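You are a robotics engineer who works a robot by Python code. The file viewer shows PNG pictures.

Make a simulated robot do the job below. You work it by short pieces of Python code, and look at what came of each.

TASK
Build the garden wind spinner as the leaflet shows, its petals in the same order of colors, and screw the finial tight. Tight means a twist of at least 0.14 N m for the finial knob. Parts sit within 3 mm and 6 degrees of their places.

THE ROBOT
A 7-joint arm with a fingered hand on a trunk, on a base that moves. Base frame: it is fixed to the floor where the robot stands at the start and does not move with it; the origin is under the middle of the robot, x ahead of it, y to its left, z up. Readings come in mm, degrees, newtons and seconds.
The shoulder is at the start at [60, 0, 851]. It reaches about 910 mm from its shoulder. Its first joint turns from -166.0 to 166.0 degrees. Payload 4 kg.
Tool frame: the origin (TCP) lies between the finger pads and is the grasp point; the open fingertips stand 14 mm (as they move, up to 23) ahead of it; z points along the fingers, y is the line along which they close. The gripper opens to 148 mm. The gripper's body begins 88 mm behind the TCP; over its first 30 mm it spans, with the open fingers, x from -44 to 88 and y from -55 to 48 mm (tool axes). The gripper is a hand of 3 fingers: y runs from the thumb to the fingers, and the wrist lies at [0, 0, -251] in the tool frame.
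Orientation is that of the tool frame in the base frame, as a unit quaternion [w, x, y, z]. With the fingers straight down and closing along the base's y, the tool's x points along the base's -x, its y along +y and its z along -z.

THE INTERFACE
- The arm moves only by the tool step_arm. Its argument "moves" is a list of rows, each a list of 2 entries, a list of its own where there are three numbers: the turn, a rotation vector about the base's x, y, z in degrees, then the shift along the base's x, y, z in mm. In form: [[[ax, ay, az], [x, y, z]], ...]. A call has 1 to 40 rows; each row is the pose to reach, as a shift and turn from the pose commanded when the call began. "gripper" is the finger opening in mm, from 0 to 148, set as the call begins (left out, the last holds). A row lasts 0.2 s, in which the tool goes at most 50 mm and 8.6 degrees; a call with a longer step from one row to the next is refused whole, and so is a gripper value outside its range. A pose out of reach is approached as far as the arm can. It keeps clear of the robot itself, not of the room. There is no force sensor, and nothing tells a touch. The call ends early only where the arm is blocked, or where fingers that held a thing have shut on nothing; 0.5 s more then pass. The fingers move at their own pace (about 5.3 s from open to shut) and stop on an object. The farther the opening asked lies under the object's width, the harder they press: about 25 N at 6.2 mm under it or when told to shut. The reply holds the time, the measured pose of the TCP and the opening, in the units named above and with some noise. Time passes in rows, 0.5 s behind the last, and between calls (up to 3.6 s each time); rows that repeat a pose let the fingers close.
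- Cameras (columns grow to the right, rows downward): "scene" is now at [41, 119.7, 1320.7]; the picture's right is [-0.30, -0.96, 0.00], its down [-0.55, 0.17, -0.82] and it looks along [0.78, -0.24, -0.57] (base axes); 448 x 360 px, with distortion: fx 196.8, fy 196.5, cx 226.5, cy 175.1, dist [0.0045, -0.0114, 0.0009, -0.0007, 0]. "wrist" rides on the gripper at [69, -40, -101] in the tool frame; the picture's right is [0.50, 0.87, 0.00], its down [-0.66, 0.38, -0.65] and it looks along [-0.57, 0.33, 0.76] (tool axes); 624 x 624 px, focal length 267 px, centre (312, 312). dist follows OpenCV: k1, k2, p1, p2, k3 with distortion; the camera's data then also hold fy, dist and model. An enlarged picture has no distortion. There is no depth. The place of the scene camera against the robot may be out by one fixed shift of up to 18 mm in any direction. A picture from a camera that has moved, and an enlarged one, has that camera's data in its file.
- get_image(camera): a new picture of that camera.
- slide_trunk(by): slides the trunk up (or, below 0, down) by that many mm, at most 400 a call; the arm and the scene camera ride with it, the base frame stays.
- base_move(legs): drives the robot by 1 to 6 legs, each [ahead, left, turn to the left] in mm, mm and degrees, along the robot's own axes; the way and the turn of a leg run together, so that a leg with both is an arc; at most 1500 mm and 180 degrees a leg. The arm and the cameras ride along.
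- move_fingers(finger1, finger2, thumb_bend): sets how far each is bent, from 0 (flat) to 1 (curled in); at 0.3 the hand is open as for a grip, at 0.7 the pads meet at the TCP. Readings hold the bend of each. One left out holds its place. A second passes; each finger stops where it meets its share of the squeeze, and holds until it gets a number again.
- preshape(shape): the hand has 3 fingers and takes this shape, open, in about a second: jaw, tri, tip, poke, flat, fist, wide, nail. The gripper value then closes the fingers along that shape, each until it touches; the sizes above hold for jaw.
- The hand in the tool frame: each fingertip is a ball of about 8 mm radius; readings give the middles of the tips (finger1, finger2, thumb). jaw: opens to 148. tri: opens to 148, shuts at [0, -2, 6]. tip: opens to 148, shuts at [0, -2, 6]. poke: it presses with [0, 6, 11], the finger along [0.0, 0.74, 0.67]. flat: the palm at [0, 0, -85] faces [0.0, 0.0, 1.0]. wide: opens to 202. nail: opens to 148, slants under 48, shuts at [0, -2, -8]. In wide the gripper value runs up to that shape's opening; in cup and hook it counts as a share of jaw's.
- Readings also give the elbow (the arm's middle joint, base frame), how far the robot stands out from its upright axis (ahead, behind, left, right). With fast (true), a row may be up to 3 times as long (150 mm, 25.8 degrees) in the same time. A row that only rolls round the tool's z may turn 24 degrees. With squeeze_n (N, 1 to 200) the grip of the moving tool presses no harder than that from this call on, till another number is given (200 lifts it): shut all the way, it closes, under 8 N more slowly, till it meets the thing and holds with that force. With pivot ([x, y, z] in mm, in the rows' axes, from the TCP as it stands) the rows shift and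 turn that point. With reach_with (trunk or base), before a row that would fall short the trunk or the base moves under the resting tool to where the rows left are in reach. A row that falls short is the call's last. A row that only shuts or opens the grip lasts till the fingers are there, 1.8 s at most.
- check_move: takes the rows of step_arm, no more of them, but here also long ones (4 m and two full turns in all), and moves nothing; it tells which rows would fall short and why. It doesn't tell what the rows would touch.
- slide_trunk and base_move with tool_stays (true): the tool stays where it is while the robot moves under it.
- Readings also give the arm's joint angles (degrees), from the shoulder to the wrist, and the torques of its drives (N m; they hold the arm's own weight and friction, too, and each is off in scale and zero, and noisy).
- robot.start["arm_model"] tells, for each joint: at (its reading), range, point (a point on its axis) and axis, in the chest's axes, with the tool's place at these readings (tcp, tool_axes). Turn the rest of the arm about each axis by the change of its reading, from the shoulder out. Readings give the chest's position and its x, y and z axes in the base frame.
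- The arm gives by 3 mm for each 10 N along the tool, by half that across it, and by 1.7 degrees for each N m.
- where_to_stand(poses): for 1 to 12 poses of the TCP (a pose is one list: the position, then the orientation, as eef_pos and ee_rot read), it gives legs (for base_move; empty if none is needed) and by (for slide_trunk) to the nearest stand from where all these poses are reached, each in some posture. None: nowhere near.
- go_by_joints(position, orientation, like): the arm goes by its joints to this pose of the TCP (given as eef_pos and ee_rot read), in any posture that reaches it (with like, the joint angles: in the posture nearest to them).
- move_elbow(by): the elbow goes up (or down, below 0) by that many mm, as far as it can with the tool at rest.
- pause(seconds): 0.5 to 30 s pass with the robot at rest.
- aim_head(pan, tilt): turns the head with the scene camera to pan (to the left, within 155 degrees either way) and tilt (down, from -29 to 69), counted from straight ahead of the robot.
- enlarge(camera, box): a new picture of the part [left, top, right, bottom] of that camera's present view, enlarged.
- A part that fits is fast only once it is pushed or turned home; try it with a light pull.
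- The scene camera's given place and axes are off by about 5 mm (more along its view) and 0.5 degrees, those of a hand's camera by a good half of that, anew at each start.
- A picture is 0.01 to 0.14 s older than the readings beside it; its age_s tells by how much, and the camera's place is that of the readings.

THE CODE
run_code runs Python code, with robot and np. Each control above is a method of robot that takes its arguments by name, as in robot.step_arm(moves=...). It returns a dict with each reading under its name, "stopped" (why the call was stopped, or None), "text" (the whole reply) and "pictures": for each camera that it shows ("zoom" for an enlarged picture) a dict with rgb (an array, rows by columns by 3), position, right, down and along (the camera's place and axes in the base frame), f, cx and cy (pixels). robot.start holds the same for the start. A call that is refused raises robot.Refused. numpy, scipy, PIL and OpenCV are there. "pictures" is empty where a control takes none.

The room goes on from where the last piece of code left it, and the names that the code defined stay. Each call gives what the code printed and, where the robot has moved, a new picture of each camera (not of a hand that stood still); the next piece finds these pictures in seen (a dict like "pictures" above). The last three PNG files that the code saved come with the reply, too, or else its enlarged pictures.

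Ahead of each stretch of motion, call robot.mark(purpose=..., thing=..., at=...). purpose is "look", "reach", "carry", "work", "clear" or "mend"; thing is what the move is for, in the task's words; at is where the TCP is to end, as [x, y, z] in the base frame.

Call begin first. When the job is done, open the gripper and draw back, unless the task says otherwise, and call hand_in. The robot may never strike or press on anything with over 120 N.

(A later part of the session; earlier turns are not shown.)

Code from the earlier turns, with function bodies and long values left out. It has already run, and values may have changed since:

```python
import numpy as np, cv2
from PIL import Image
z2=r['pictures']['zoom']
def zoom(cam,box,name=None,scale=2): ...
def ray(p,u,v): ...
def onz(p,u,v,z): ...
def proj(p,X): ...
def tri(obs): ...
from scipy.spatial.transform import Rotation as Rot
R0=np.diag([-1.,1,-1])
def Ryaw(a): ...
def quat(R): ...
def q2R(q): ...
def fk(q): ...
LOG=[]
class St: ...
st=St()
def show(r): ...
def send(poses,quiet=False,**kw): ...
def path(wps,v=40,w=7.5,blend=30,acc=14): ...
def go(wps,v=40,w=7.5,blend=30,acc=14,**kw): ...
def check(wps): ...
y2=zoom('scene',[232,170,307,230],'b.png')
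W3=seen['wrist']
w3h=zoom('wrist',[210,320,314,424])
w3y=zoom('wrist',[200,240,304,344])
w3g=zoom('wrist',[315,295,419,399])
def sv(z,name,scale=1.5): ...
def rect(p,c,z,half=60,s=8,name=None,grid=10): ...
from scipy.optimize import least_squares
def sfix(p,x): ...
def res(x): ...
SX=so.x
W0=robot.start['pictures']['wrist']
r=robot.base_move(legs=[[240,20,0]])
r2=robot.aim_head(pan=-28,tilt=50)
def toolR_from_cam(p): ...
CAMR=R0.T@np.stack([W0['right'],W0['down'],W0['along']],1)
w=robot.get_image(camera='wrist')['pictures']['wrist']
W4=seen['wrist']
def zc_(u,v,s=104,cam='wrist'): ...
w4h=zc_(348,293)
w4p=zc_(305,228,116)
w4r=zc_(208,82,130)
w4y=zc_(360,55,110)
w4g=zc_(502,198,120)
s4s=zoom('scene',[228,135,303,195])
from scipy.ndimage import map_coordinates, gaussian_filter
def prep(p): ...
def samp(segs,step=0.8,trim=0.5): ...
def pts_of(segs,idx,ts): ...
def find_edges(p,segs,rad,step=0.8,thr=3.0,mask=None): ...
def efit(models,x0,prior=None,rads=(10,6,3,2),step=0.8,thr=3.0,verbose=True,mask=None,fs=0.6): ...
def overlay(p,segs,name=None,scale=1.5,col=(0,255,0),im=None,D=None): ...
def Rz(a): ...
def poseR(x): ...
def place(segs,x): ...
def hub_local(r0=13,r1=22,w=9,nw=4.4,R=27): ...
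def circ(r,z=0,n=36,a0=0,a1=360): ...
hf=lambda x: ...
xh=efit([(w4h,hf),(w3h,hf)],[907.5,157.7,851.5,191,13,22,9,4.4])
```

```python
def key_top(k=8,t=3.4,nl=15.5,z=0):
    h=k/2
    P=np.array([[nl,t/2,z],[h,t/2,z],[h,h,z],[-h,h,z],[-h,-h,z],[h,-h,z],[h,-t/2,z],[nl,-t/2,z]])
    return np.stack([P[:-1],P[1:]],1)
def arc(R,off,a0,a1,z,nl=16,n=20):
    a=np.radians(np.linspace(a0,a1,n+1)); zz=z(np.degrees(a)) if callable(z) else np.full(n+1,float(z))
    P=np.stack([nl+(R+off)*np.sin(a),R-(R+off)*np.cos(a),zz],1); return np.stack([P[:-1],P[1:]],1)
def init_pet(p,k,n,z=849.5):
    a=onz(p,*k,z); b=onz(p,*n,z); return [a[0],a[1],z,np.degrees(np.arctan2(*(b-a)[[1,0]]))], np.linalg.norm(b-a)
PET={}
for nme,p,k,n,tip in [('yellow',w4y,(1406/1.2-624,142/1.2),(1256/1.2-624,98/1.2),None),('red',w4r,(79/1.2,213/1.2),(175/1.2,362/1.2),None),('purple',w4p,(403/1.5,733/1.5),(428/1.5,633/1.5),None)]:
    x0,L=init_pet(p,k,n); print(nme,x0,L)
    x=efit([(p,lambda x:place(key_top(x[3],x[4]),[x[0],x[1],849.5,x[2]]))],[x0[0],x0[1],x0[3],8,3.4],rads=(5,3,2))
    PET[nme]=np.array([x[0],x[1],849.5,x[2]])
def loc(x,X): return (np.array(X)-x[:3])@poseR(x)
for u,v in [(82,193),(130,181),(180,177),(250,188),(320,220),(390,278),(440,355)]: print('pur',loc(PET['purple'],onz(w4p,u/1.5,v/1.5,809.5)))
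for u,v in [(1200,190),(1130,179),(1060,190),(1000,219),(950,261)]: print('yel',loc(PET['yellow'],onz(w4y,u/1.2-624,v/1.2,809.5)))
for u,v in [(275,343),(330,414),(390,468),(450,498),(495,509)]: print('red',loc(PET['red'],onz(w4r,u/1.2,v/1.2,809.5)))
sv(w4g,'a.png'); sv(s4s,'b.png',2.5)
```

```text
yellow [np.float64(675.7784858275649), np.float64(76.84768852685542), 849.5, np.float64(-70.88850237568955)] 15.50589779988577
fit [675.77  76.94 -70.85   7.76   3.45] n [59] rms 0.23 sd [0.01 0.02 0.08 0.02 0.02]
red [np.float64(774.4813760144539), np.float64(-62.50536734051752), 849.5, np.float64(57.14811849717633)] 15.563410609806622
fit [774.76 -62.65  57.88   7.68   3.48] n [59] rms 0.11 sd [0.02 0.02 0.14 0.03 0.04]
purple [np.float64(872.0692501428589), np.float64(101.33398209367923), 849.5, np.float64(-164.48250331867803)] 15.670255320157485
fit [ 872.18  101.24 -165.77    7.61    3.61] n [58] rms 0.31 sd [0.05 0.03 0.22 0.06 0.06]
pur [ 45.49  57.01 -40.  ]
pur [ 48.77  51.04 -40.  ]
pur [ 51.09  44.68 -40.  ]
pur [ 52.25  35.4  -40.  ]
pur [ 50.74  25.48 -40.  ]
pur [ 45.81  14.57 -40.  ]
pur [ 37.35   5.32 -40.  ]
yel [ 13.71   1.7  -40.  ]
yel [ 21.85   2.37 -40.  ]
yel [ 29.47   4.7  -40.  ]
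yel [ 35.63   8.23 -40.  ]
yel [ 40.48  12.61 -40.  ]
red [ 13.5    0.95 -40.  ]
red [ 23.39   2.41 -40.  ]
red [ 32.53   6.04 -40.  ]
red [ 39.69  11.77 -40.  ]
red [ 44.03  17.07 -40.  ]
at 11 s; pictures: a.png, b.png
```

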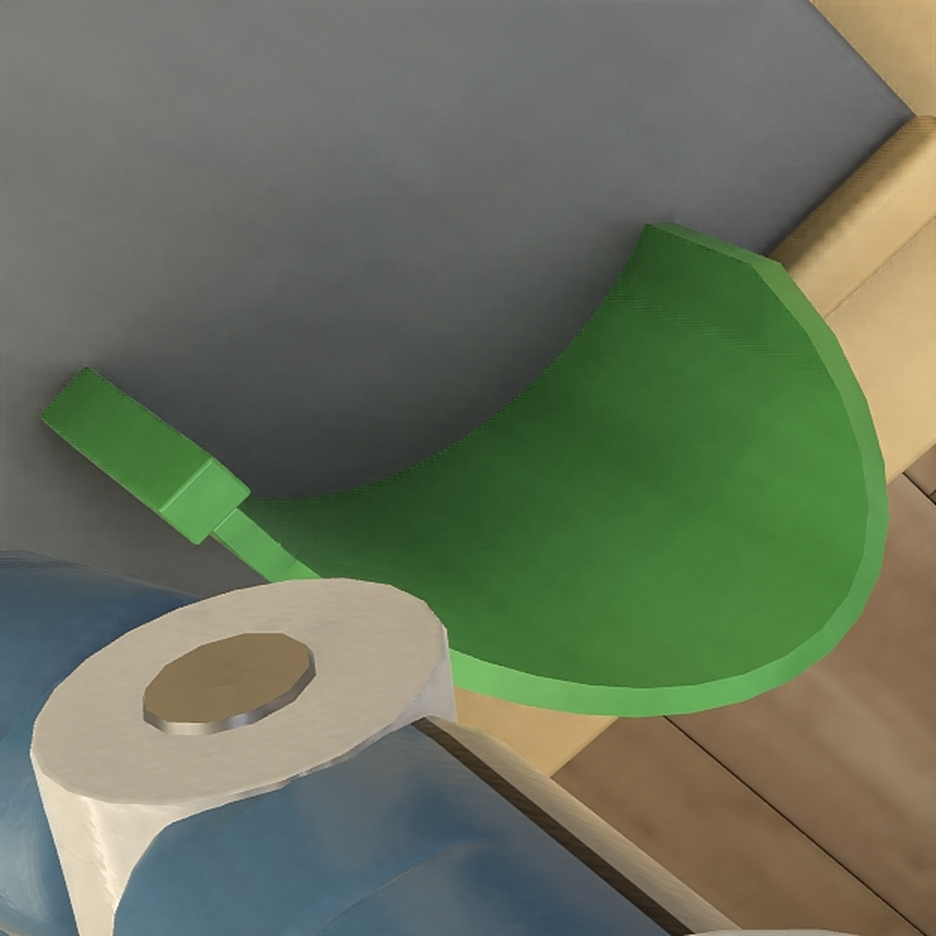

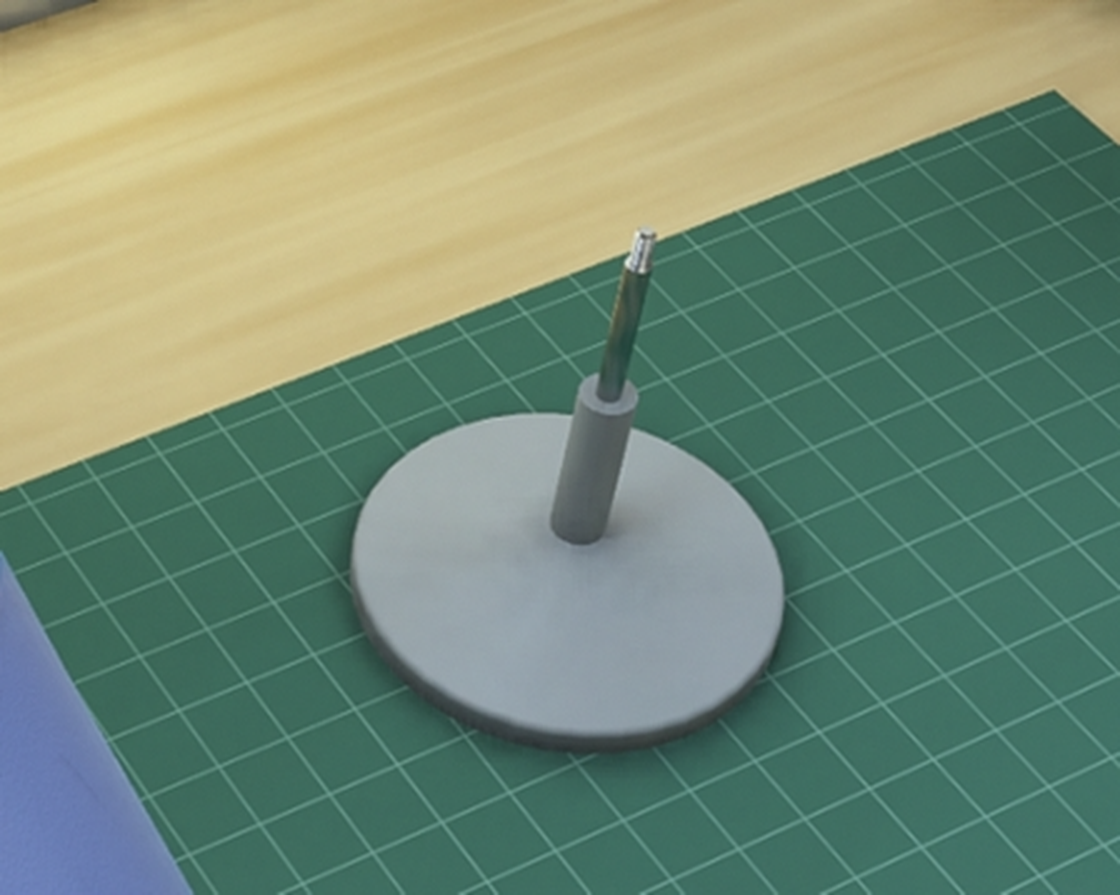

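```python
x0,L=init_pet(w4g,(206/1.5,500/1.5),(272/1.5,553/1.5)); print(x0,L)
def gm(x):
    s=[key_top(7.7,3.45),arc(x[5],-1.72,0,120,-x[4],15.5),np.array([[[-3.85,3.85,-x[4]],[-3.85,-3.85,-x[4]]],[[-3.85,3.85,-x[4]],[-3.85,3.85,0]],[[-3.85,-3.85,-x[4]],[-3.85,-3.85,0]]])]
    return place(np.vstack(s),x[:4])
xg=efit([(w4g,gm)],[x0[0],x0[1],849.5,88.5,40,35],rads=(14,8,4,2),prior=lambda x:[(x[2]-849.5)*10])
xg3=efit([(w3g,gm)],[732.8,217.3,849.5,88.5,40,35],rads=(14,8,4,2),prior=lambda x:[(x[2]-849.5)*10])
PET['green']=xg[:4]
def cyl_hit(p,u,v,x,R,Rc=35,far=True):
    o,d=ray(p,u,v); o=loc(x,o); d=d@poseR(x); c=np.array([15.5,Rc])
    A=d[:2]@d[:2];B=2*(o[:2]-c)@d[:2];C=(o[:2]-c)@(o[:2]-c)-R*R
    t=(-B+(1 if far else -1)*np.sqrt(B*B-4*A*C))/2/A; X=o+t*d
    return np.degrees(np.arctan2(X[0]-15.5,Rc-X[1])),X[2]
HP=[]
for u,v in [(455,652),(520,671),(600,685),(680,686),(760,668),(820,632),(860,570),(869,500),(855,420),(820,335),(757,262),(648,224)]:
    HP.append(cyl_hit(w4g,u/1.5,v/1.5,xg[:4],xg[5]-1.72,xg[5])); print(np.array(HP[-1]))
overlay(w4g,gm(xg),'a.png')
# cap
c0=onz(w4h,749/1.5,622/1.5,819.5)
cm=lambda x: place(np.vstack([circ(x[3]),circ(x[4],0,12),circ(x[3],-x[5],12,180,280)]),[x[0],x[1],x[2],0])
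xc=efit([(w4h,cm)],[c0[0],c0[1],819.5,26.5,4.4,10],prior=lambda x:[(x[2]-x[5]-809.5)*10])
overlay(w4h,cm(xc),'b.png')
fm=lambda x: place(np.vstack([circ(x[4],x[5],12),circ(x[4],0,4,-60,60),circ(1.6,x[6],8)]),x[:4])
xf=efit([(w4p,fm)],[830.5,147.3,809.5,222,14,13,29],prior=lambda x:[(x[2]-809.5)*10],rads=(6,4,2))
overlay(w4p,fm(xf),'c.png')
ob=[sfix(y2,SX),sfix(z2,SX),sfix(s4s,SX)]
print('spindle top',tri([(ob[0],489/2,177/2),(ob[1],167.5,91),(ob[2],646/2.5,234/2.5)]))
print('spindle step',tri([(ob[0],485/2,201/2),(ob[2],638/2.5,264/2.5)]))
print('spindle sh',tri([(ob[0],469/2,298/2),(ob[1],160,141),(ob[2],609/2.5,394/2.5)]))
```

```text
[np.float64(733.340813164839), np.float64(213.94417046605355), 849.5, np.float64(88.8782573636969)] 12.514830642623822
fit [733.67 213.95 849.52  87.04  38.05  35.15] n [224] rms 0.51 sd [0.03 0.09 0.1  0.12 0.18 0.09]
fit [731.03 216.25 849.5   87.3   38.53  35.79] n [244] rms 0.33 sd [0.07 0.06 0.07 0.16 0.08 0.06]
[25.14 16.62]
[34.16 21.55]
[44.37 27.16]
[54.7  31.49]
[66.21 33.83]
[76.95 33.27]
[88.75 28.78]
[98.96 21.51]
[109.11  11.5 ]
[119.16  -0.9 ]
[126.42 -16.11]
[125.44 -37.68]
fit [900.41 248.97 819.29  25.86   4.47   9.79] n [252] rms 0.26 sd [0.04 0.05 0.08 0.02 0.04 0.05]
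fit [830.37 146.79 809.5  213.22  13.95  13.69  30.55] n [146] rms 0.28 sd [0.03 0.04 0.06 0.35 0.02 0.09 0.23]
spindle top (array([ 731.05, -330.2 ,  957.52]), [np.float64(0.2750534295889836), np.float64(0.6727901265423724), np.float64(0.401095490378077)])
spindle step (array([ 732.93, -332.01,  943.15]), [np.float64(0.3252315276986008), np.float64(0.32523152769849095)])
spindle sh (array([ 731.14, -330.71,  890.9 ]), [np.float64(0.29021919876652286), np.float64(0.12061523389346883), np.float64(0.33500307459601447)])
at 11 s; pictures: a.png, b.png, c.png
```

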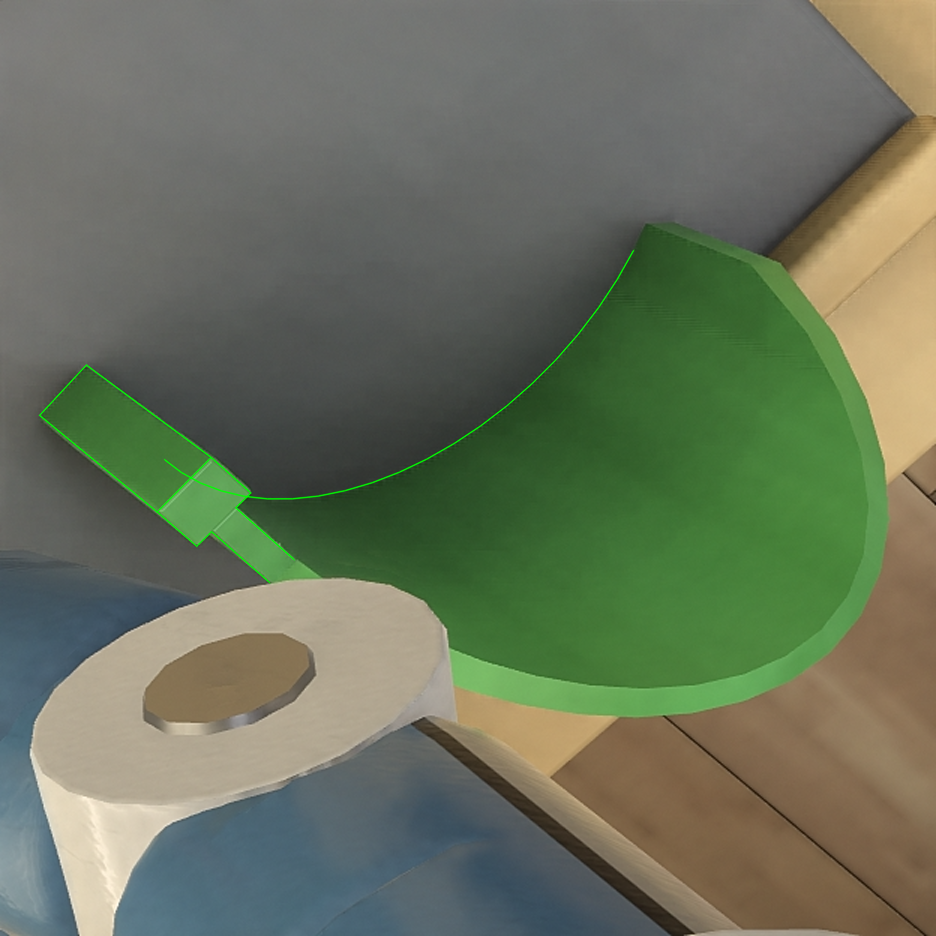

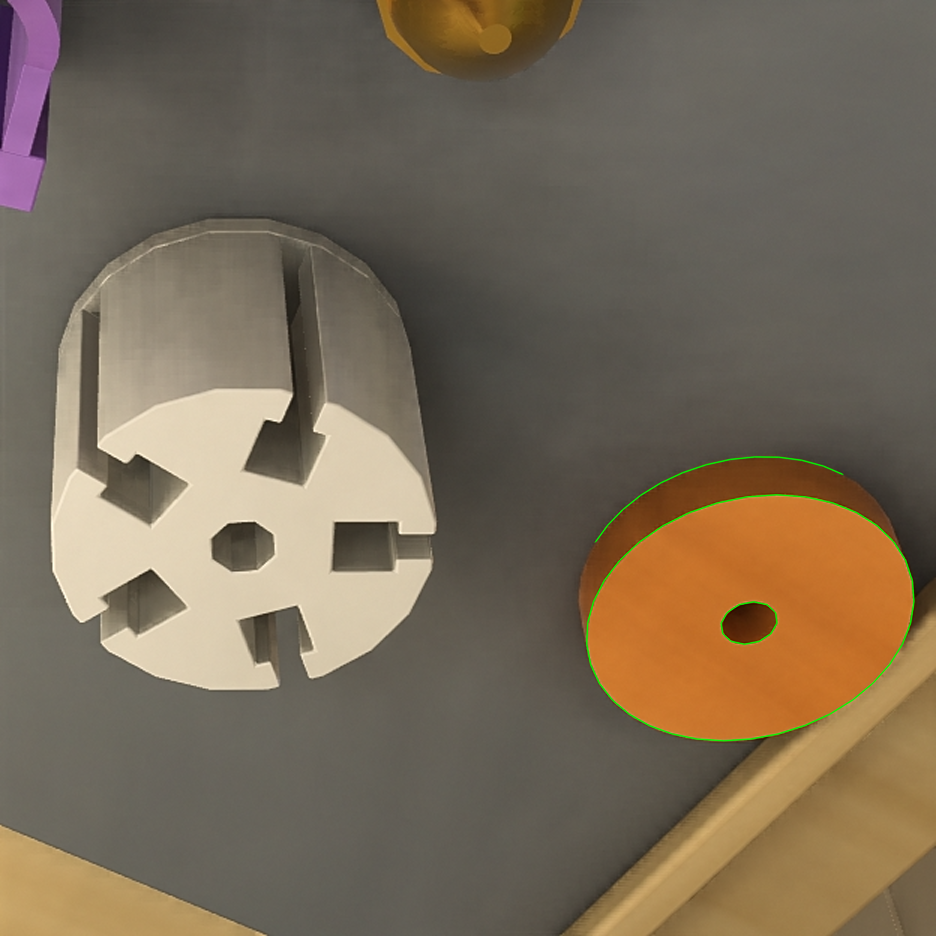

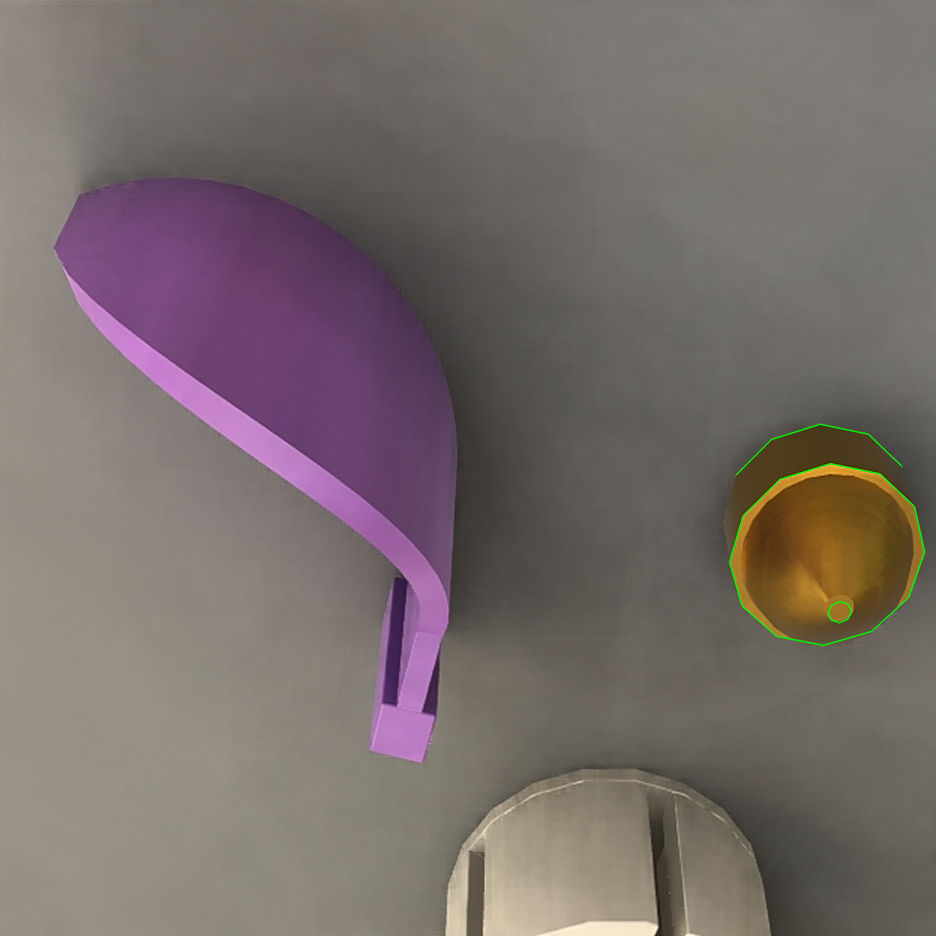

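```python
st.p=np.array([800.9,78.2,1011.0])
for z in (w4h,w4p,w4r,w4y,w4g): z['cmd']=(st.p.copy(),st.R.copy())
def wimg():
    w=robot.get_image(camera='wrist')['pictures']['wrist']; w['cmd']=(st.p.copy(),st.R.copy()); return w
def zat(X,s=104,w=None):
    w=w or wimg(); u,v=proj(w,np.array(X))[0]; return zc_(u,v,s)
def camrep(w):
    print('cam in cmd tool',w['cmd'][1].T@(w['position']-w['cmd'][0]),'rot err',Rot.from_matrix(toolR_from_cam(w)@w['cmd'][1].T).as_rotvec(degrees=True))
robot.mark(purpose='reach',thing='hub',at=[905,156,845])
print(check([([905,156,900],Ryaw(6)),([905,156,845],Ryaw(6))]))
r=go([([890,145,940],Ryaw(6)),([905,156,890],Ryaw(6))],gripper=80)
w5=wimg(); camrep(w5); w5h=zat(xh[:3],120,w5)
HL=hub_local(12.5,21.4,8.9,4.35)
hf=lambda x: place(HL,x)
xh5=efit([(w5h,hf)],list(xh[:4]),rads=(25,15,8,4,2))
xh5b=efit([(w5h,hf)],list(xh5[:4])+[0,0],rads=(3,2))
xh4b=efit([(w4h,hf)],list(xh[:4])+[0,0],rads=(3,2))
overlay(w5h,hf(xh5),'a.png')
```

```text
every row is in reach
fingertips at the last pose, as now bent (base frame): [[852.0, 181.0, 839.0], [951.0, 191.0, 839.0], [911.0, 99.0, 839.0]]
t 13.1 stopped None pos [903.9, 157.9, 889.7] rot [ 5.96  0.11 -0.01] open 79.5 
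  q [-22.2, 60.9, -21.6, 53.5, 20.2, 68.8, -92.3] tau [-0.28, -21.52, -2.23, -6.96, 0.07, -0.04, -0.11] 
  tips [[41.0, 22.8, 5.0], [-41.0, 24.2, 4.7], [0.2, -47.9, 5.6]] base [241.0, 17.4, -0.3] chest [240.1, 19.9, 1092.1] cmd [905. 156. 890.]
cam in cmd tool [  68.6   -36.63 -101.9 ] rot err [ 0.07  0.13 -0.08]
fit [905.5  157.68 851.85 192.04] n [235] rms 0.37 sd [0.05 0.04 0.11 0.03]
fit [905.6  157.74 851.65 191.93  -0.12  -0.38] n [235] rms 0.35 sd [0.06 0.04 0.12 0.04 0.1  0.11]
fit [906.13 156.21 851.47 192.04  -0.14  -0.36] n [235] rms 0.23 sd [0.23 0.15 0.34 0.05 0.11 0.11]
at 13 s; pictures: scene, wrist, a.png
```

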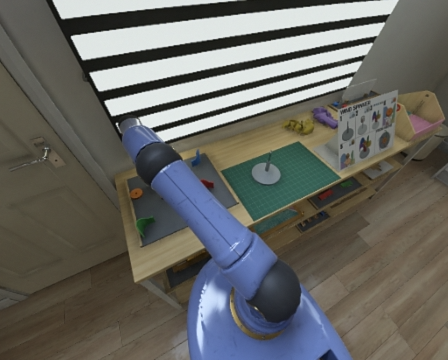

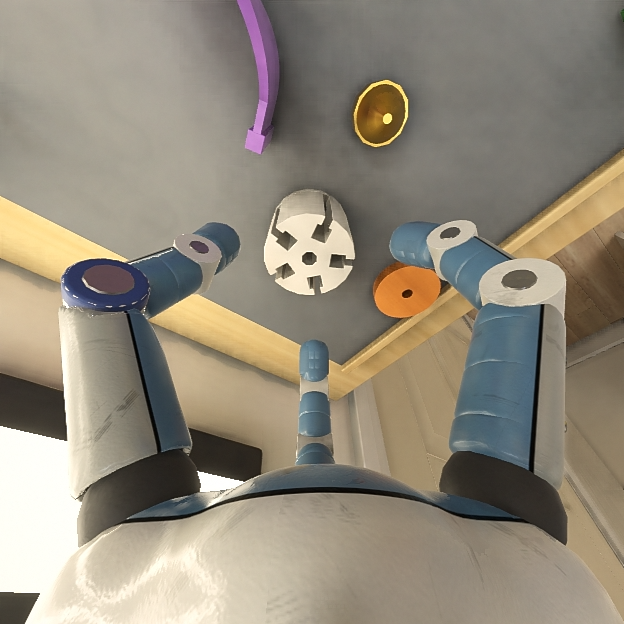

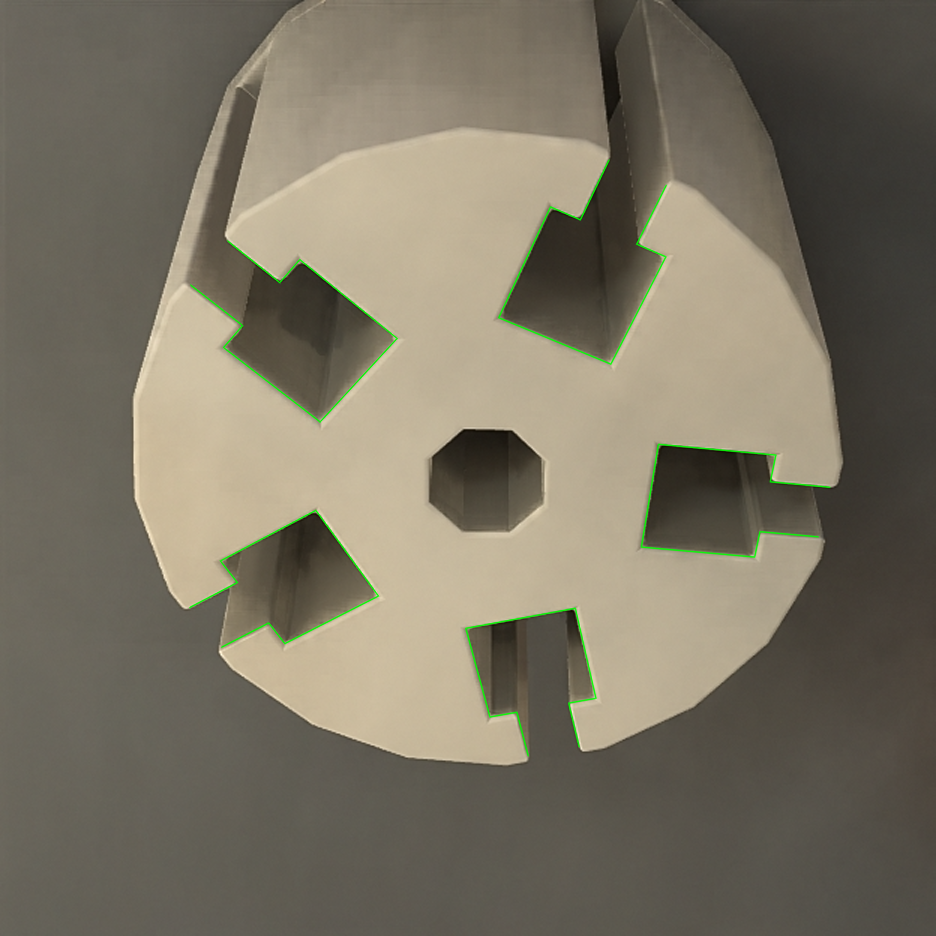

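```python
w5f=zat([830.4,146.8,823],104,w5); w5p=zat(PET['purple'][:3]-[8,2,0],104,w5); w5c=zat(xc[:3],104,w5)
CAL=np.zeros(6)
def wfix(p,c=None,dv=None):
    c=CAL if c is None else c
    A=np.stack([p['right'],p['down'],p['along']],1); U,_,Vt=np.linalg.svd(A); A=U@Vt; Rt=A@CAMR.T
    q=dict(p); q['position']=np.array(p['position'])+Rt@c[:3]
    A=Rot.from_rotvec(Rt@c[3:6],degrees=True).as_matrix()@A
    if dv is not None:
        q['position']=q['position']+dv[:3]; A=Rot.from_rotvec(dv[3:],degrees=True).as_matrix()@A
    q['right'],q['down'],q['along']=A.T; return q
CAPL=np.vstack([circ(25.9),circ(4.45,0,12)]); FINL=circ(13.95,0,12); KT=key_top(7.7,3.45)
OBS=[]  # view id, picture, object name, local segs, edge data
OBJ={}
def addobs(vid,p,name,L,x0,rads=(20,12,6,3,2),fixyaw=False,zsd=1.0):
    x0=np.array(x0,float)
    x=efit([(wfix(p),lambda x:place(L,x))],x0,rads=rads,prior=lambda x:[(x[2]-x0[2])*3/zsd,(x[3]-x0[3])*(10 if fixyaw else 0.01)])
    OBS.append((vid,p,name,L,st.D[0])); OBJ.setdefault(name,x.copy()); return x
addobs(4,w4h,'hub',HL,xh4b[:4],(6,3,2));addobs(5,w5h,'hub',HL,xh5,(6,3,2));addobs(3,w3h,'hub',HL,[907.5,157.7,851.5,192],(4,3,2))
addobs(4,w4h,'cap',CAPL,[*xc[:3],0],(6,3,2),True);addobs(5,w5c,'cap',CAPL,[*xc[:3]+[-0.5,1.5,0],0],fixyaw=True)
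addobs(4,w4p,'fin',FINL,[830.4,146.8,823.2,213.2],(3,2));addobs(5,w5f,'fin',FINL,[829.9,148.3,823.2,213.2],(10,6,3,2))
addobs(4,w4p,'purple',KT,PET['purple'],(3,2));addobs(5,w5p,'purple',KT,PET['purple']+[-0.5,1.5,0,0],(14,8,4,2))
addobs(4,w4y,'yellow',KT,PET['yellow'],(3,2));addobs(3,w3y,'yellow',KT,[672.9,78.3,848.5,-70.8],(4,3,2))
addobs(4,w4g,'green',KT,xg[:4],(3,2));addobs(3,w3g,'green',KT,xg3[:4],(3,2))
addobs(4,w4r,'red',KT,PET['red'],(3,2))
def bundle(extra=None,psd=0.4,rsd=0.04):
    global CAL
    names=sorted(set(o[2] for o in OBS)); vids=sorted(set(o[0] for o in OBS)); 
    x0=np.r_[CAL,1.0,np.concatenate([OBJ[n][:4] for n in names]),np.zeros(6*len(vids))]
    PL=[pts_of(L,D[0],D[1]) for _,_,_,L,D in OBS]
    def un(x): return x[:6],x[6],{n:x[7+4*i:11+4*i] for i,n in enumerate(names)},{v:x[7+4*len(names)+6*i:][:6] for i,v in enumerate(vids)}
    def rs(x):
        c,s,ob,dv=un(x); o=[]
        for (vid,p,n,L,D),Pl in zip(OBS,PL):
            e=((proj(wfix(p,c,dv[vid]),place(Pl*s,ob[n]))-D[2])*D[3]).sum(1)
            o.append(np.sign(e)*0.6*np.sqrt(np.log1p((e/0.6)**2))/(0.8 if n.startswith('hub') else 1.5))
        for v in vids: o.append(np.r_[dv[v][:3]/(psd if v>3 else 1.0),dv[v][3:]/rsd])
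        o.append(np.r_[c[:3]/2.5,c[3:]/0.3,(s-1)/0.01,[(ob[n][3]-OBJ[n][3])*0.1 for n in names]])
        if extra: o.append(np.array(extra(c,ob)))
        return np.concatenate(o)
    so=least_squares(rs,x0); c,s,ob,dv=un(so.x); sd=np.sqrt(np.diag(np.linalg.pinv(so.jac.T@so.jac)))
    print('CAL',c,'sd',sd[:6],'scale %.4f'%s)
    for n in names: print(n,ob[n]); OBJ[n]=ob[n]
    for v in vids: print('view',v,dv[v])
    CAL=c.copy()
bundle(lambda c,ob:[(ob[n][2]-ob['purple'][2])/0.1 for n in('red','green','yellow')])
sv(np.hstack([overlay(wfix(w5f),place(FINL,OBJ['fin']),scale=1),overlay(wfix(w5p),place(KT,OBJ['purple']),scale=1)]),'a.png',1.1)
```

```text
fit [906.07 156.14 851.62 192.15] n [235] rms 0.26 sd [0.11 0.07 0.17 0.04]
fit [905.5  157.69 851.85 192.04] n [235] rms 0.37 sd [0.05 0.03 0.1  0.03]
fit [907.36 157.7  851.68 191.99] n [235] rms 0.30 sd [0.3  0.1  0.19 0.06]
fit [900.55 249.11 819.09  -0.  ] n [204] rms 0.28 sd [0.07 0.09 0.13 0.06]
fit [900.51 251.12 818.72   0.01] n [193] rms 0.38 sd [0.03 0.06 0.07 0.07]
fit [830.37 146.77 823.25 213.15] n [108] rms 0.32 sd [0.06 0.07 0.18 0.44]
fit [830.41 148.87 822.53 213.27] n [108] rms 0.29 sd [0.01 0.01 0.06 0.14]
fit [ 872.19  101.24  849.48 -165.75] n [58] rms 0.39 sd [0.15 0.08 0.26 0.31]
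fit [ 872.46  103.65  849.31 -165.39] n [59] rms 0.31 sd [0.04 0.02 0.18 0.07]
fit [675.78  76.92 849.61 -70.79] n [59] rms 0.25 sd [0.04 0.04 0.19 0.09]
fit [672.89  78.25 848.55 -70.77] n [59] rms 0.21 sd [0.14 0.06 0.2  0.25]
fit [733.53 213.93 849.59  86.87] n [59] rms 0.32 sd [0.03 0.14 0.21 0.21]
fit [731.01 216.05 849.53  86.99] n [59] rms 0.17 sd [0.19 0.16 0.2  0.33]
fit [774.78 -62.66 849.5   57.89] n [59] rms 0.15 sd [0.04 0.08 0.2  0.14]
CAL [ 1.08  0.13 -0.08 -0.05  0.28 -0.09] sd [2.38 2.39 2.5  0.05 0.06 0.15] scale 1.0055
cap [898.7  251.74 817.13   0.11]
fin [828.36 148.79 821.18 213.29]
green [730.84 217.77 846.08  87.01]
hub [904.09 157.78 850.35 192.09]
purple [ 871.33  103.2   846.03 -165.35]
red [772.88 -62.99 846.03  57.99]
yellow [672.16  78.55 845.97 -70.53]
view 3 [ 0.69 -0.6  -0.28 -0.03 -0.    0.03]
view 4 [-0.1   0.43  0.38  0.05  0.02 -0.03]
view 5 [-0.01 -0.33 -0.33 -0.02 -0.01  0.  ]
at 13 s; pictures: a.png
```

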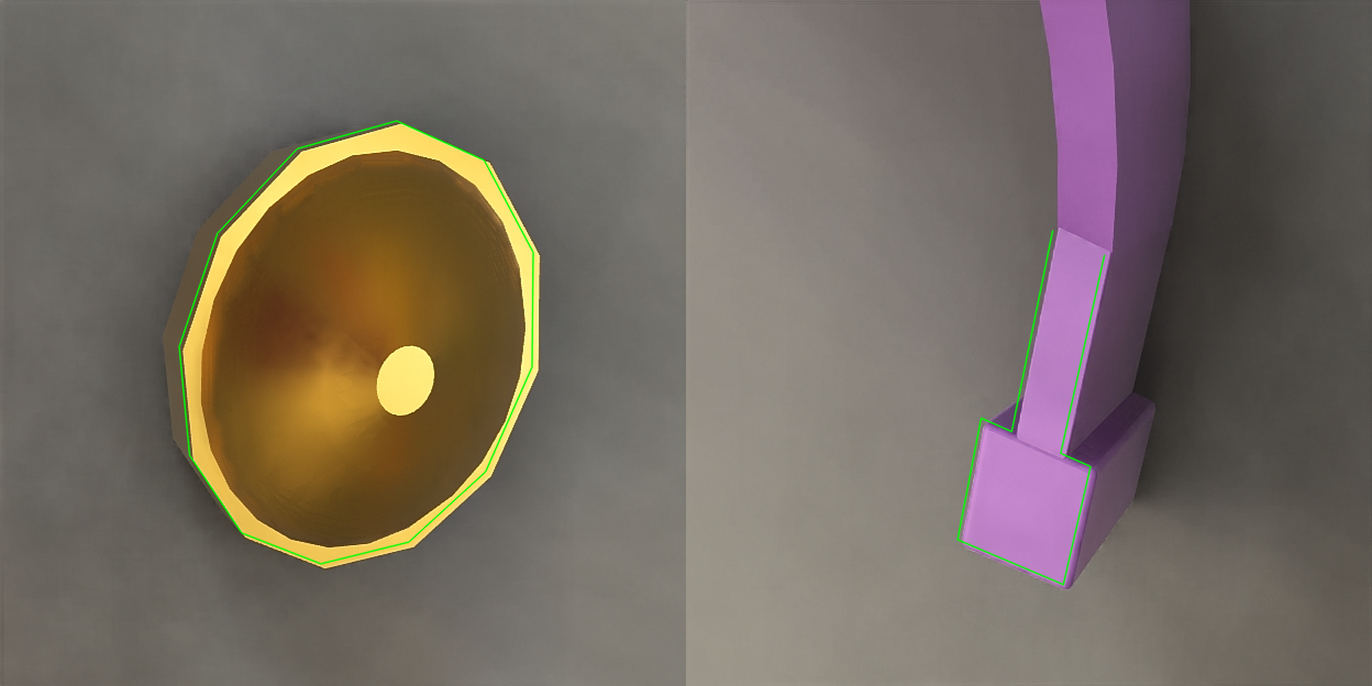

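```python
CAL[:3]=0
r=go([([905.7,155.0,843],Ryaw(6.1))],v=20,acc=9,gripper=68)
w6=wimg(); camrep(w6); w6h=zat([905,157.5,851],150,w6)
OBJ['hub'][:3]=[905.2,157.7,851]
x6=addobs(6,w6h,'hub',HL,OBJ['hub'])
```

```text
t 14.5 stopped None pos [904.1, 156.0, 842.6] rot [ 5.96  0.11 -0.01] open 67.6 
  q [-22.7, 64.9, -22.5, 54.3, 22.6, 64.4, -93.4] tau [0.17, -20.67, -2.19, -7.5, 0.06, -0.04, -0.03] 
  tips [[36.3, 21.5, 5.5], [-36.0, 21.3, 6.0], [0.0, -42.1, 5.9]] base [241.0, 17.4, -0.3] chest [240.1, 19.9, 1092.3] cmd [905.7 155.  843. ]
cam in cmd tool [  68.4   -37.75 -102.  ] rot err [ 0.03  0.1  -0.18]
fit [905.52 156.   850.46 192.08] n [235] rms 0.39 sd [0.05 0.04 0.08 0.03]
at 14 s; pictures: scene, wrist, 083_zoom.png
```

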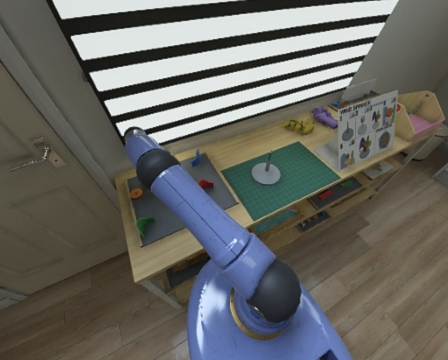

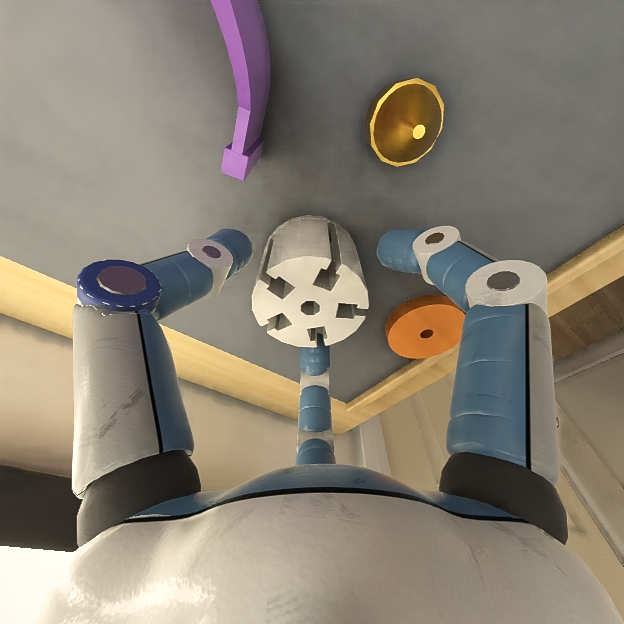

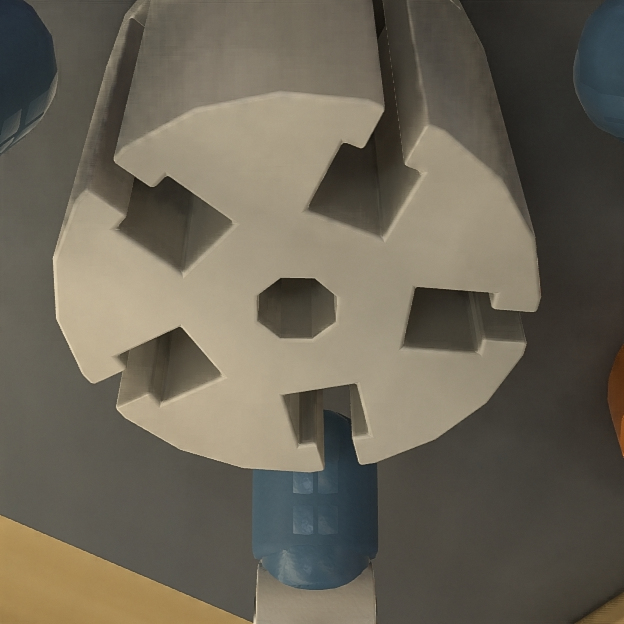

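```python
def hold(n=1,**kw): return send([(st.p.copy(),st.R.copy())]*n,**kw)
r=hold(1,gripper=46,squeeze_n=15)
print(r['bend'])
w7=wimg(); camrep(w7); w7h=zat([905,157.5,851],150,w7)
x7=efit([(wfix(w7h),hf)],list(x6),rads=(25,15,8,4,2))
x7=efit([(wfix(w7h),hf)],list(x7)+[0,0],rads=(3,2))
x6b=efit([(wfix(w6h),hf)],list(x6)+[0,0],rads=(3,2))
overlay(wfix(w7h),hf(x7),'a.png')
```

```text
t 15.8 stopped None pos [904.7, 156.9, 843.0] rot [ 5.96  0.11 -0.01] open 51.8 
  q [-22.7, 65.0, -22.5, 54.3, 22.6, 64.4, -93.4] tau [-0.03, -21.87, -2.39, -7.41, 0.07, 0.06, -0.08] 
  tips [[26.2, 15.8, 5.3], [-28.2, 15.8, 4.9], [0.7, -32.8, 5.1]] base [241.0, 17.4, -0.3] chest [240.2, 19.9, 1092.2] cmd [905.7 155.  843. ]
[0.58, 0.57, 0.56]
cam in cmd tool [  68.9   -37.69 -100.9 ] rot err [ 0.06  0.05 -0.2 ]
fit [904.13 156.49 850.35 190.89] n [235] rms 0.39 sd [0.05 0.04 0.08 0.03]
fit [904.13 156.49 850.35 190.99   0.17   0.2 ] n [235] rms 0.37 sd [0.06 0.04 0.09 0.04 0.08 0.08]
fit [905.55 156.02 850.41 192.05  -0.07  -0.02] n [235] rms 0.38 sd [0.06 0.04 0.09 0.04 0.08 0.08]
at 16 s; pictures: scene, wrist, a.png
```

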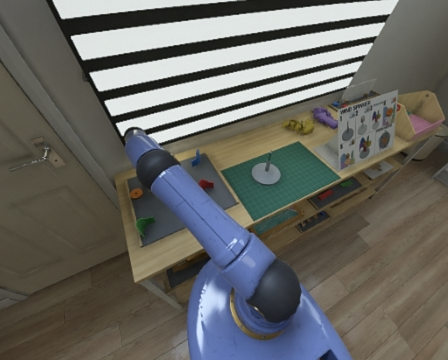

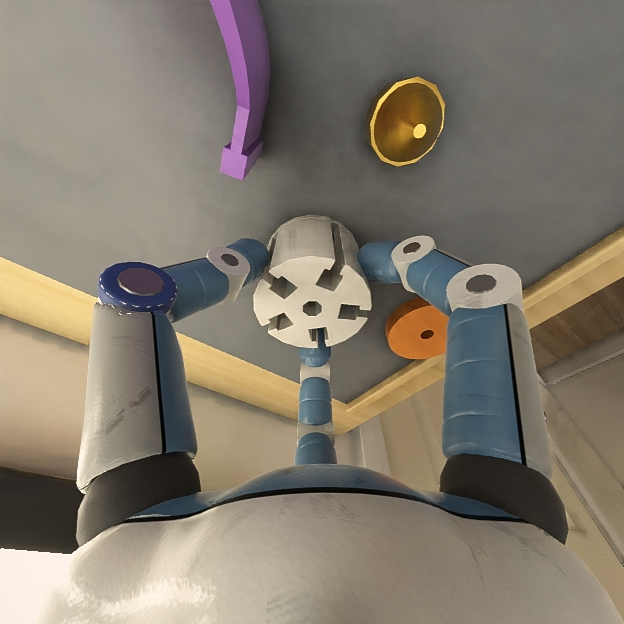

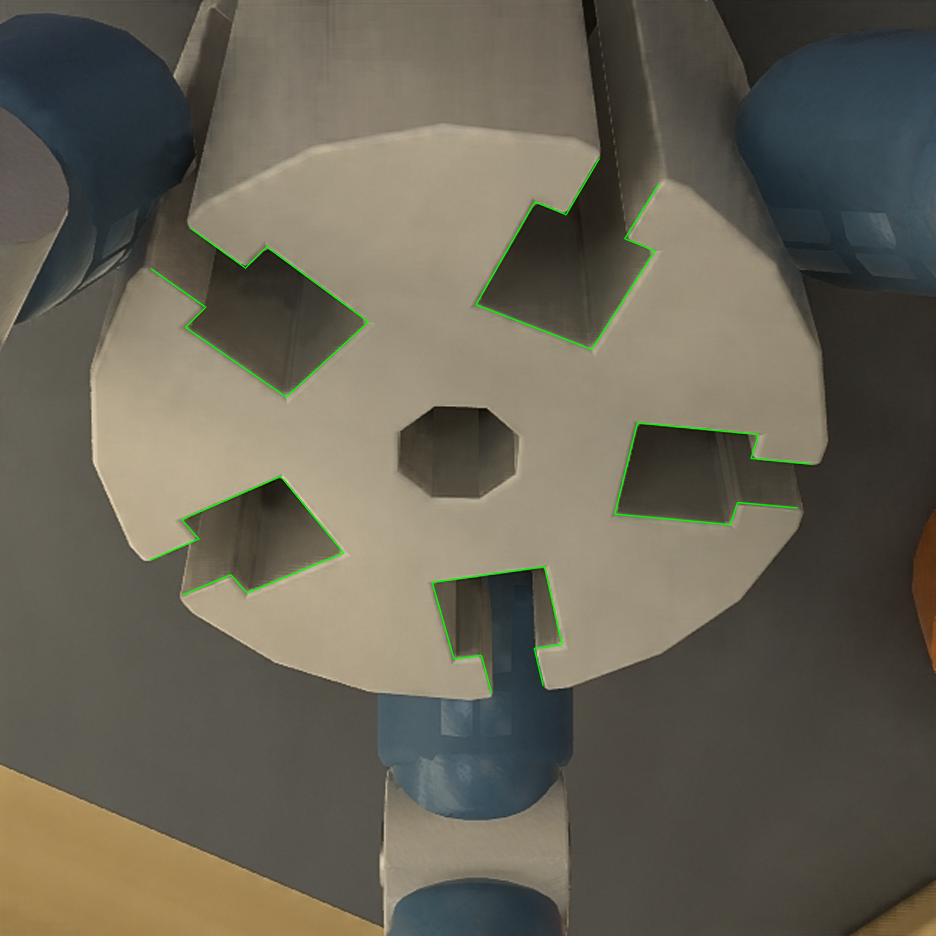

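```python
robot.mark(purpose='carry',thing='hub',at=[731,-330,925])
wp=[([905.7,155,935],Ryaw(6.1)),([860,50,1000],Ryaw(2)),([748,-288,1012],Ryaw(-8))]
print(check(wp))
r=go(wp,blend=40); print(r['text'])
w8=wimg(); camrep(w8); w8h=zat(st.p+[-1.3,1.6,7],150,w8); w8s=zat([731,-330,920],104,w8); w8b=zat([731,-330,830],200,w8)
x8=efit([(wfix(w8h),hf)],list(st.p+[-1.5,1.5,7.3])+[176.9],rads=(25,15,8,4,2))
x8=efit([(wfix(w8h),hf)],list(x8)+[0,0],rads=(3,2))
sv(w8s,'a.png'); sv(w8b,'b.png')
```

```text
every row is in reach
fingertips at the last pose, as now bent (base frame): [[724.0, -268.0, 1007.0], [778.0, -275.0, 1007.0], [743.0, -320.0, 1007.0]]
t 19.9 stopped None pos [746.6, -286.6, 1010.9] rot [-7.8  -0.23 -0.02] open 51.8 
  q [14.7, 39.2, -32.3, 75.2, 21.0, 71.3, -130.1] tau [-0.43, -18.11, -3.02, -7.4, -0.04, -0.03, -0.04] 
  tips [[26.2, 15.8, 5.3], [-28.2, 15.8, 4.9], [0.7, -32.8, 5.1]] base [241.0, 17.4, -0.3] chest [240.1, 19.7, 1092.0] cmd [ 748. -288. 1012.]
t: 19.9
eef_pos: [746.6, -286.6, 1010.9]
ee_rot: [0.002, 0.068, 0.998, 0.0]
opening: 51.8
shape: jaw
bend: [0.58, 0.57, 0.56]
fingertips: [[26.2, 15.8, 5.3], [-28.2, 15.8, 4.9], [0.7, -32.8, 5.1]]
joint angles: [14.7, 39.2, -32.3, 75.2, 21.0, 71.3, -130.1]
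joint torques: [-0.43, -18.11, -3.02, -7.4, -0.04, -0.03, -0.04]
elbow: [523.3, -62.2, 1334.0]
joints allow a turn about the tool's z of: [320.0, -50.0]
trunk travel left (down, up): [-526.0, 64.0]
robot x, y, heading: [241.0, 17.4, -0.3]
stands out: [577.0, 334.0, 304.0, 379.0]
chest position: [240.1, 19.7, 1092.0]
chest axes: [[1.0, -0.0013, -0.0001], [0.0013, 1.0, 0.0001], [0.0001, -0.0001, 1.0]]
head pan, tilt: [-27.9, 50.1]
cam in cmd tool [  69.    -37.16 -101.7 ] rot err [ 0.   -0.2   0.24]
fit [ 746.86 -285.3  1020.57  177.09] n [235] rms 0.41 sd [0.06 0.03 0.08 0.03]
fit [ 746.96 -285.26 1020.44  177.15    0.25   -0.13] n [235] rms 0.38 sd [0.07 0.03 0.09 0.04 0.09 0.08]
at 20 s; pictures: scene, wrist, a.png, b.png
```

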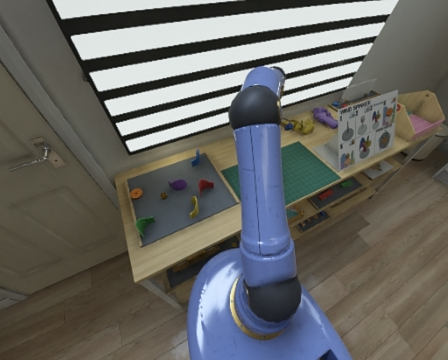

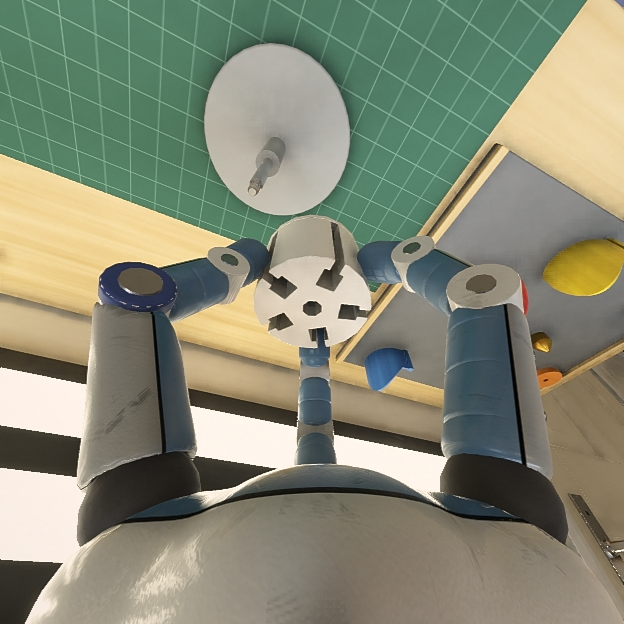

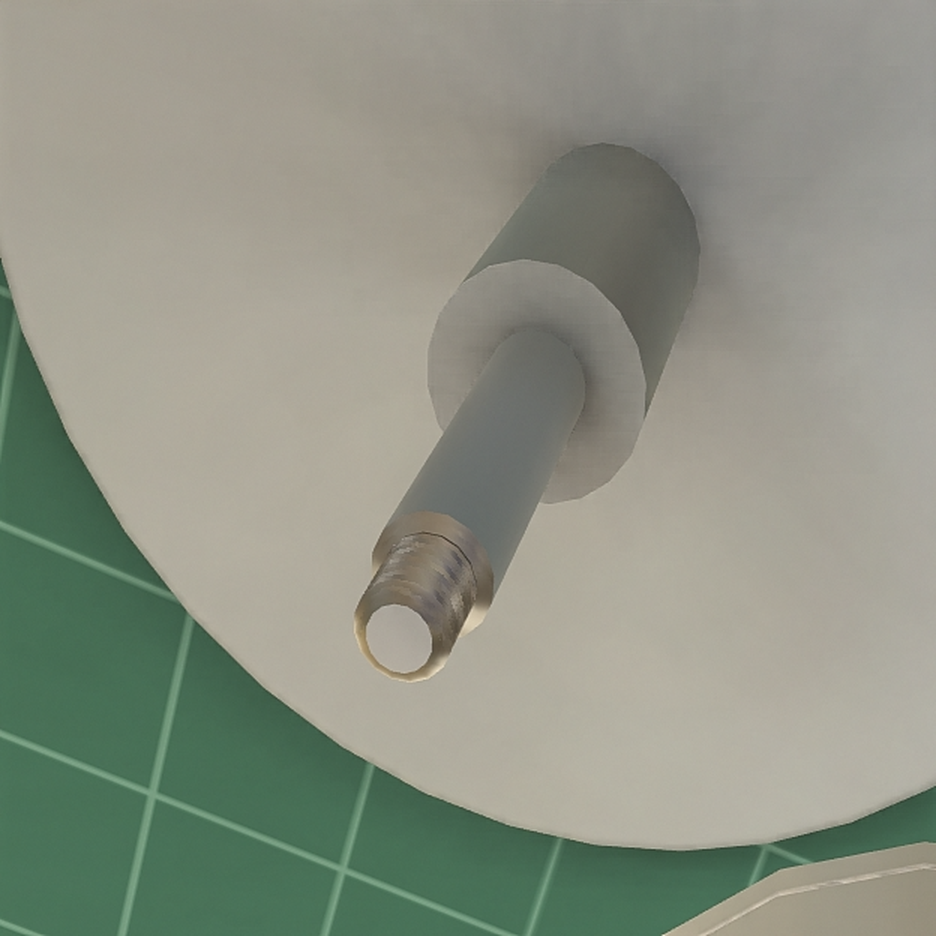

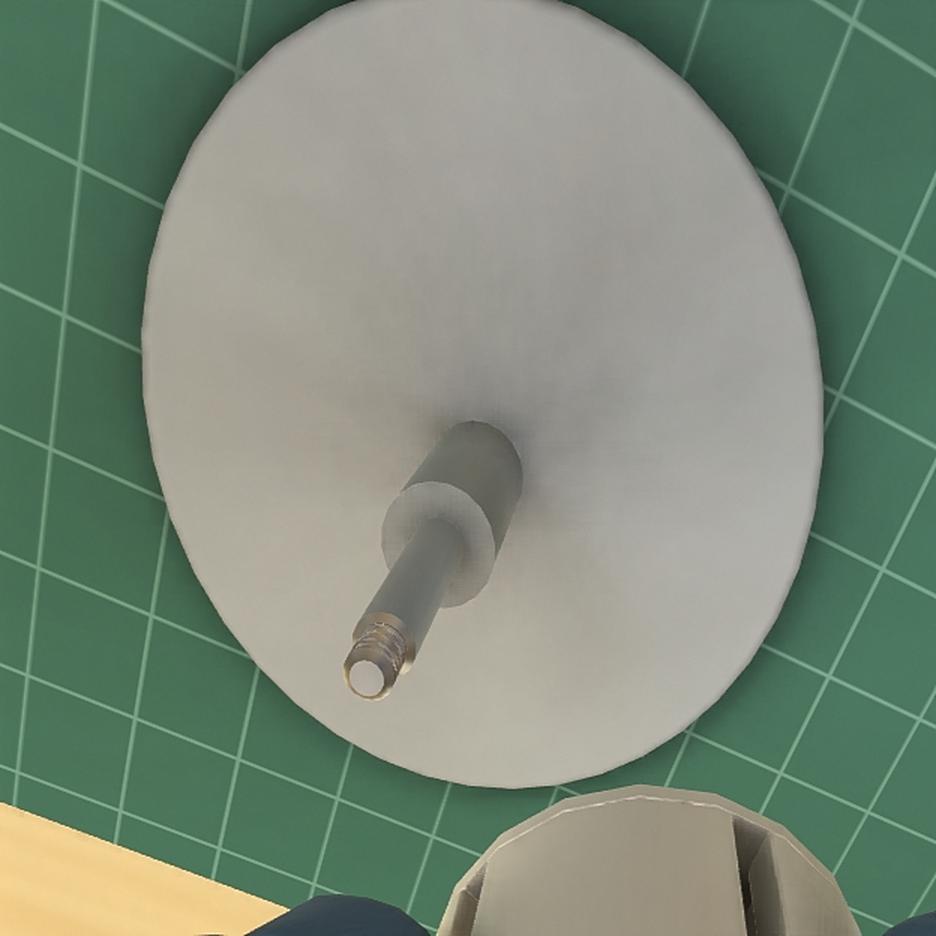

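```python
a=wfix(w8s); b=wfix(w8b)
for z in [950,955,960]: print(onz(a,399/1.5,638/1.5,z))
for z in [885,890]: print(onz(a,538/1.5,381/1.5,z))
g=[onz(a,u/1.5,v/1.5,803) for u,v in [(153,793),(344,868)]]; print(g,np.linalg.norm(g[0]-g[1]))
g=[onz(b,u/1.5,v/1.5,803) for u,v in [(80,163),(28,673)]]; print(g,np.linalg.norm(g[0]-g[1])/4)
print('top',tri([(a,399/1.5,638/1.5),(ob[2],646/2.5,234/2.5),(ob[1],167.5,91)]))
print('sh',tri([(a,538/1.5,381/1.5),(ob[2],609/2.5,394/2.5),(ob[1],160,141)]))
t0=onz(a,399/1.5,638/1.5,955)
xt=efit([(a,lambda x:place(circ(x[2],0,12),[x[0],x[1],955,0]))],[t0[0],t0[1],1.8],rads=(5,3,2))
t1=onz(a,538/1.5,381/1.5,889)
xs=efit([(a,lambda x:place(circ(x[2],0,24,30,300),[x[0],x[1],889,0]))],[t1[0],t1[1],9],rads=(8,5,3,2))
t2=onz(b,483/1.5,420/1.5,811)
xb=efit([(b,lambda x:place(circ(x[2],0,60),[x[0],x[1],811,0]))],[t2[0],t2[1],70],rads=(20,10,5,3,2),step=3)
overlay(b,place(circ(xb[2],0,60),[*xb[:2],811,0]),'a.png')
s8=zoom('scene',[122,140,222,225],'b.png',2.5); w8bl=zc_(388,368)
sv(w8bl,'c.png')
```

```text
[ 732.6  -328.71  950.  ]
[ 730.83 -328.29  955.  ]
[ 729.05 -327.88  960.  ]
[ 730.86 -328.22  885.  ]
[ 729.63 -327.94  890.  ]
[array([ 815.21, -365.36,  803.  ]), array([ 815.54, -340.5 ,  803.  ])] 24.86257885729977
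[array([ 714.78, -413.26,  803.  ]), array([ 813.88, -414.95,  803.  ])] 24.779275879844207
top (array([ 729.29, -328.36,  959.04]), [np.float64(0.4144238314123091), np.float64(0.8186647321851862), np.float64(0.5971128353276166)])
sh (array([ 728.68, -328.38,  893.42]), [np.float64(0.6466133314329753), np.float64(0.8594439757527695), np.float64(0.810541812004184)])
fit [ 730.86 -328.25    2.12] n [12] rms 0.17 sd [0.02 0.02 0.02]
fit [ 730.2  -327.99    9.08] n [47] rms 0.29 sd [0.02 0.02 0.01]
fit [ 729.38 -327.64   69.41] n [109] rms 0.24 sd [0.03 0.03 0.02]
at 20 s; pictures: a.png, b.png, c.png
```

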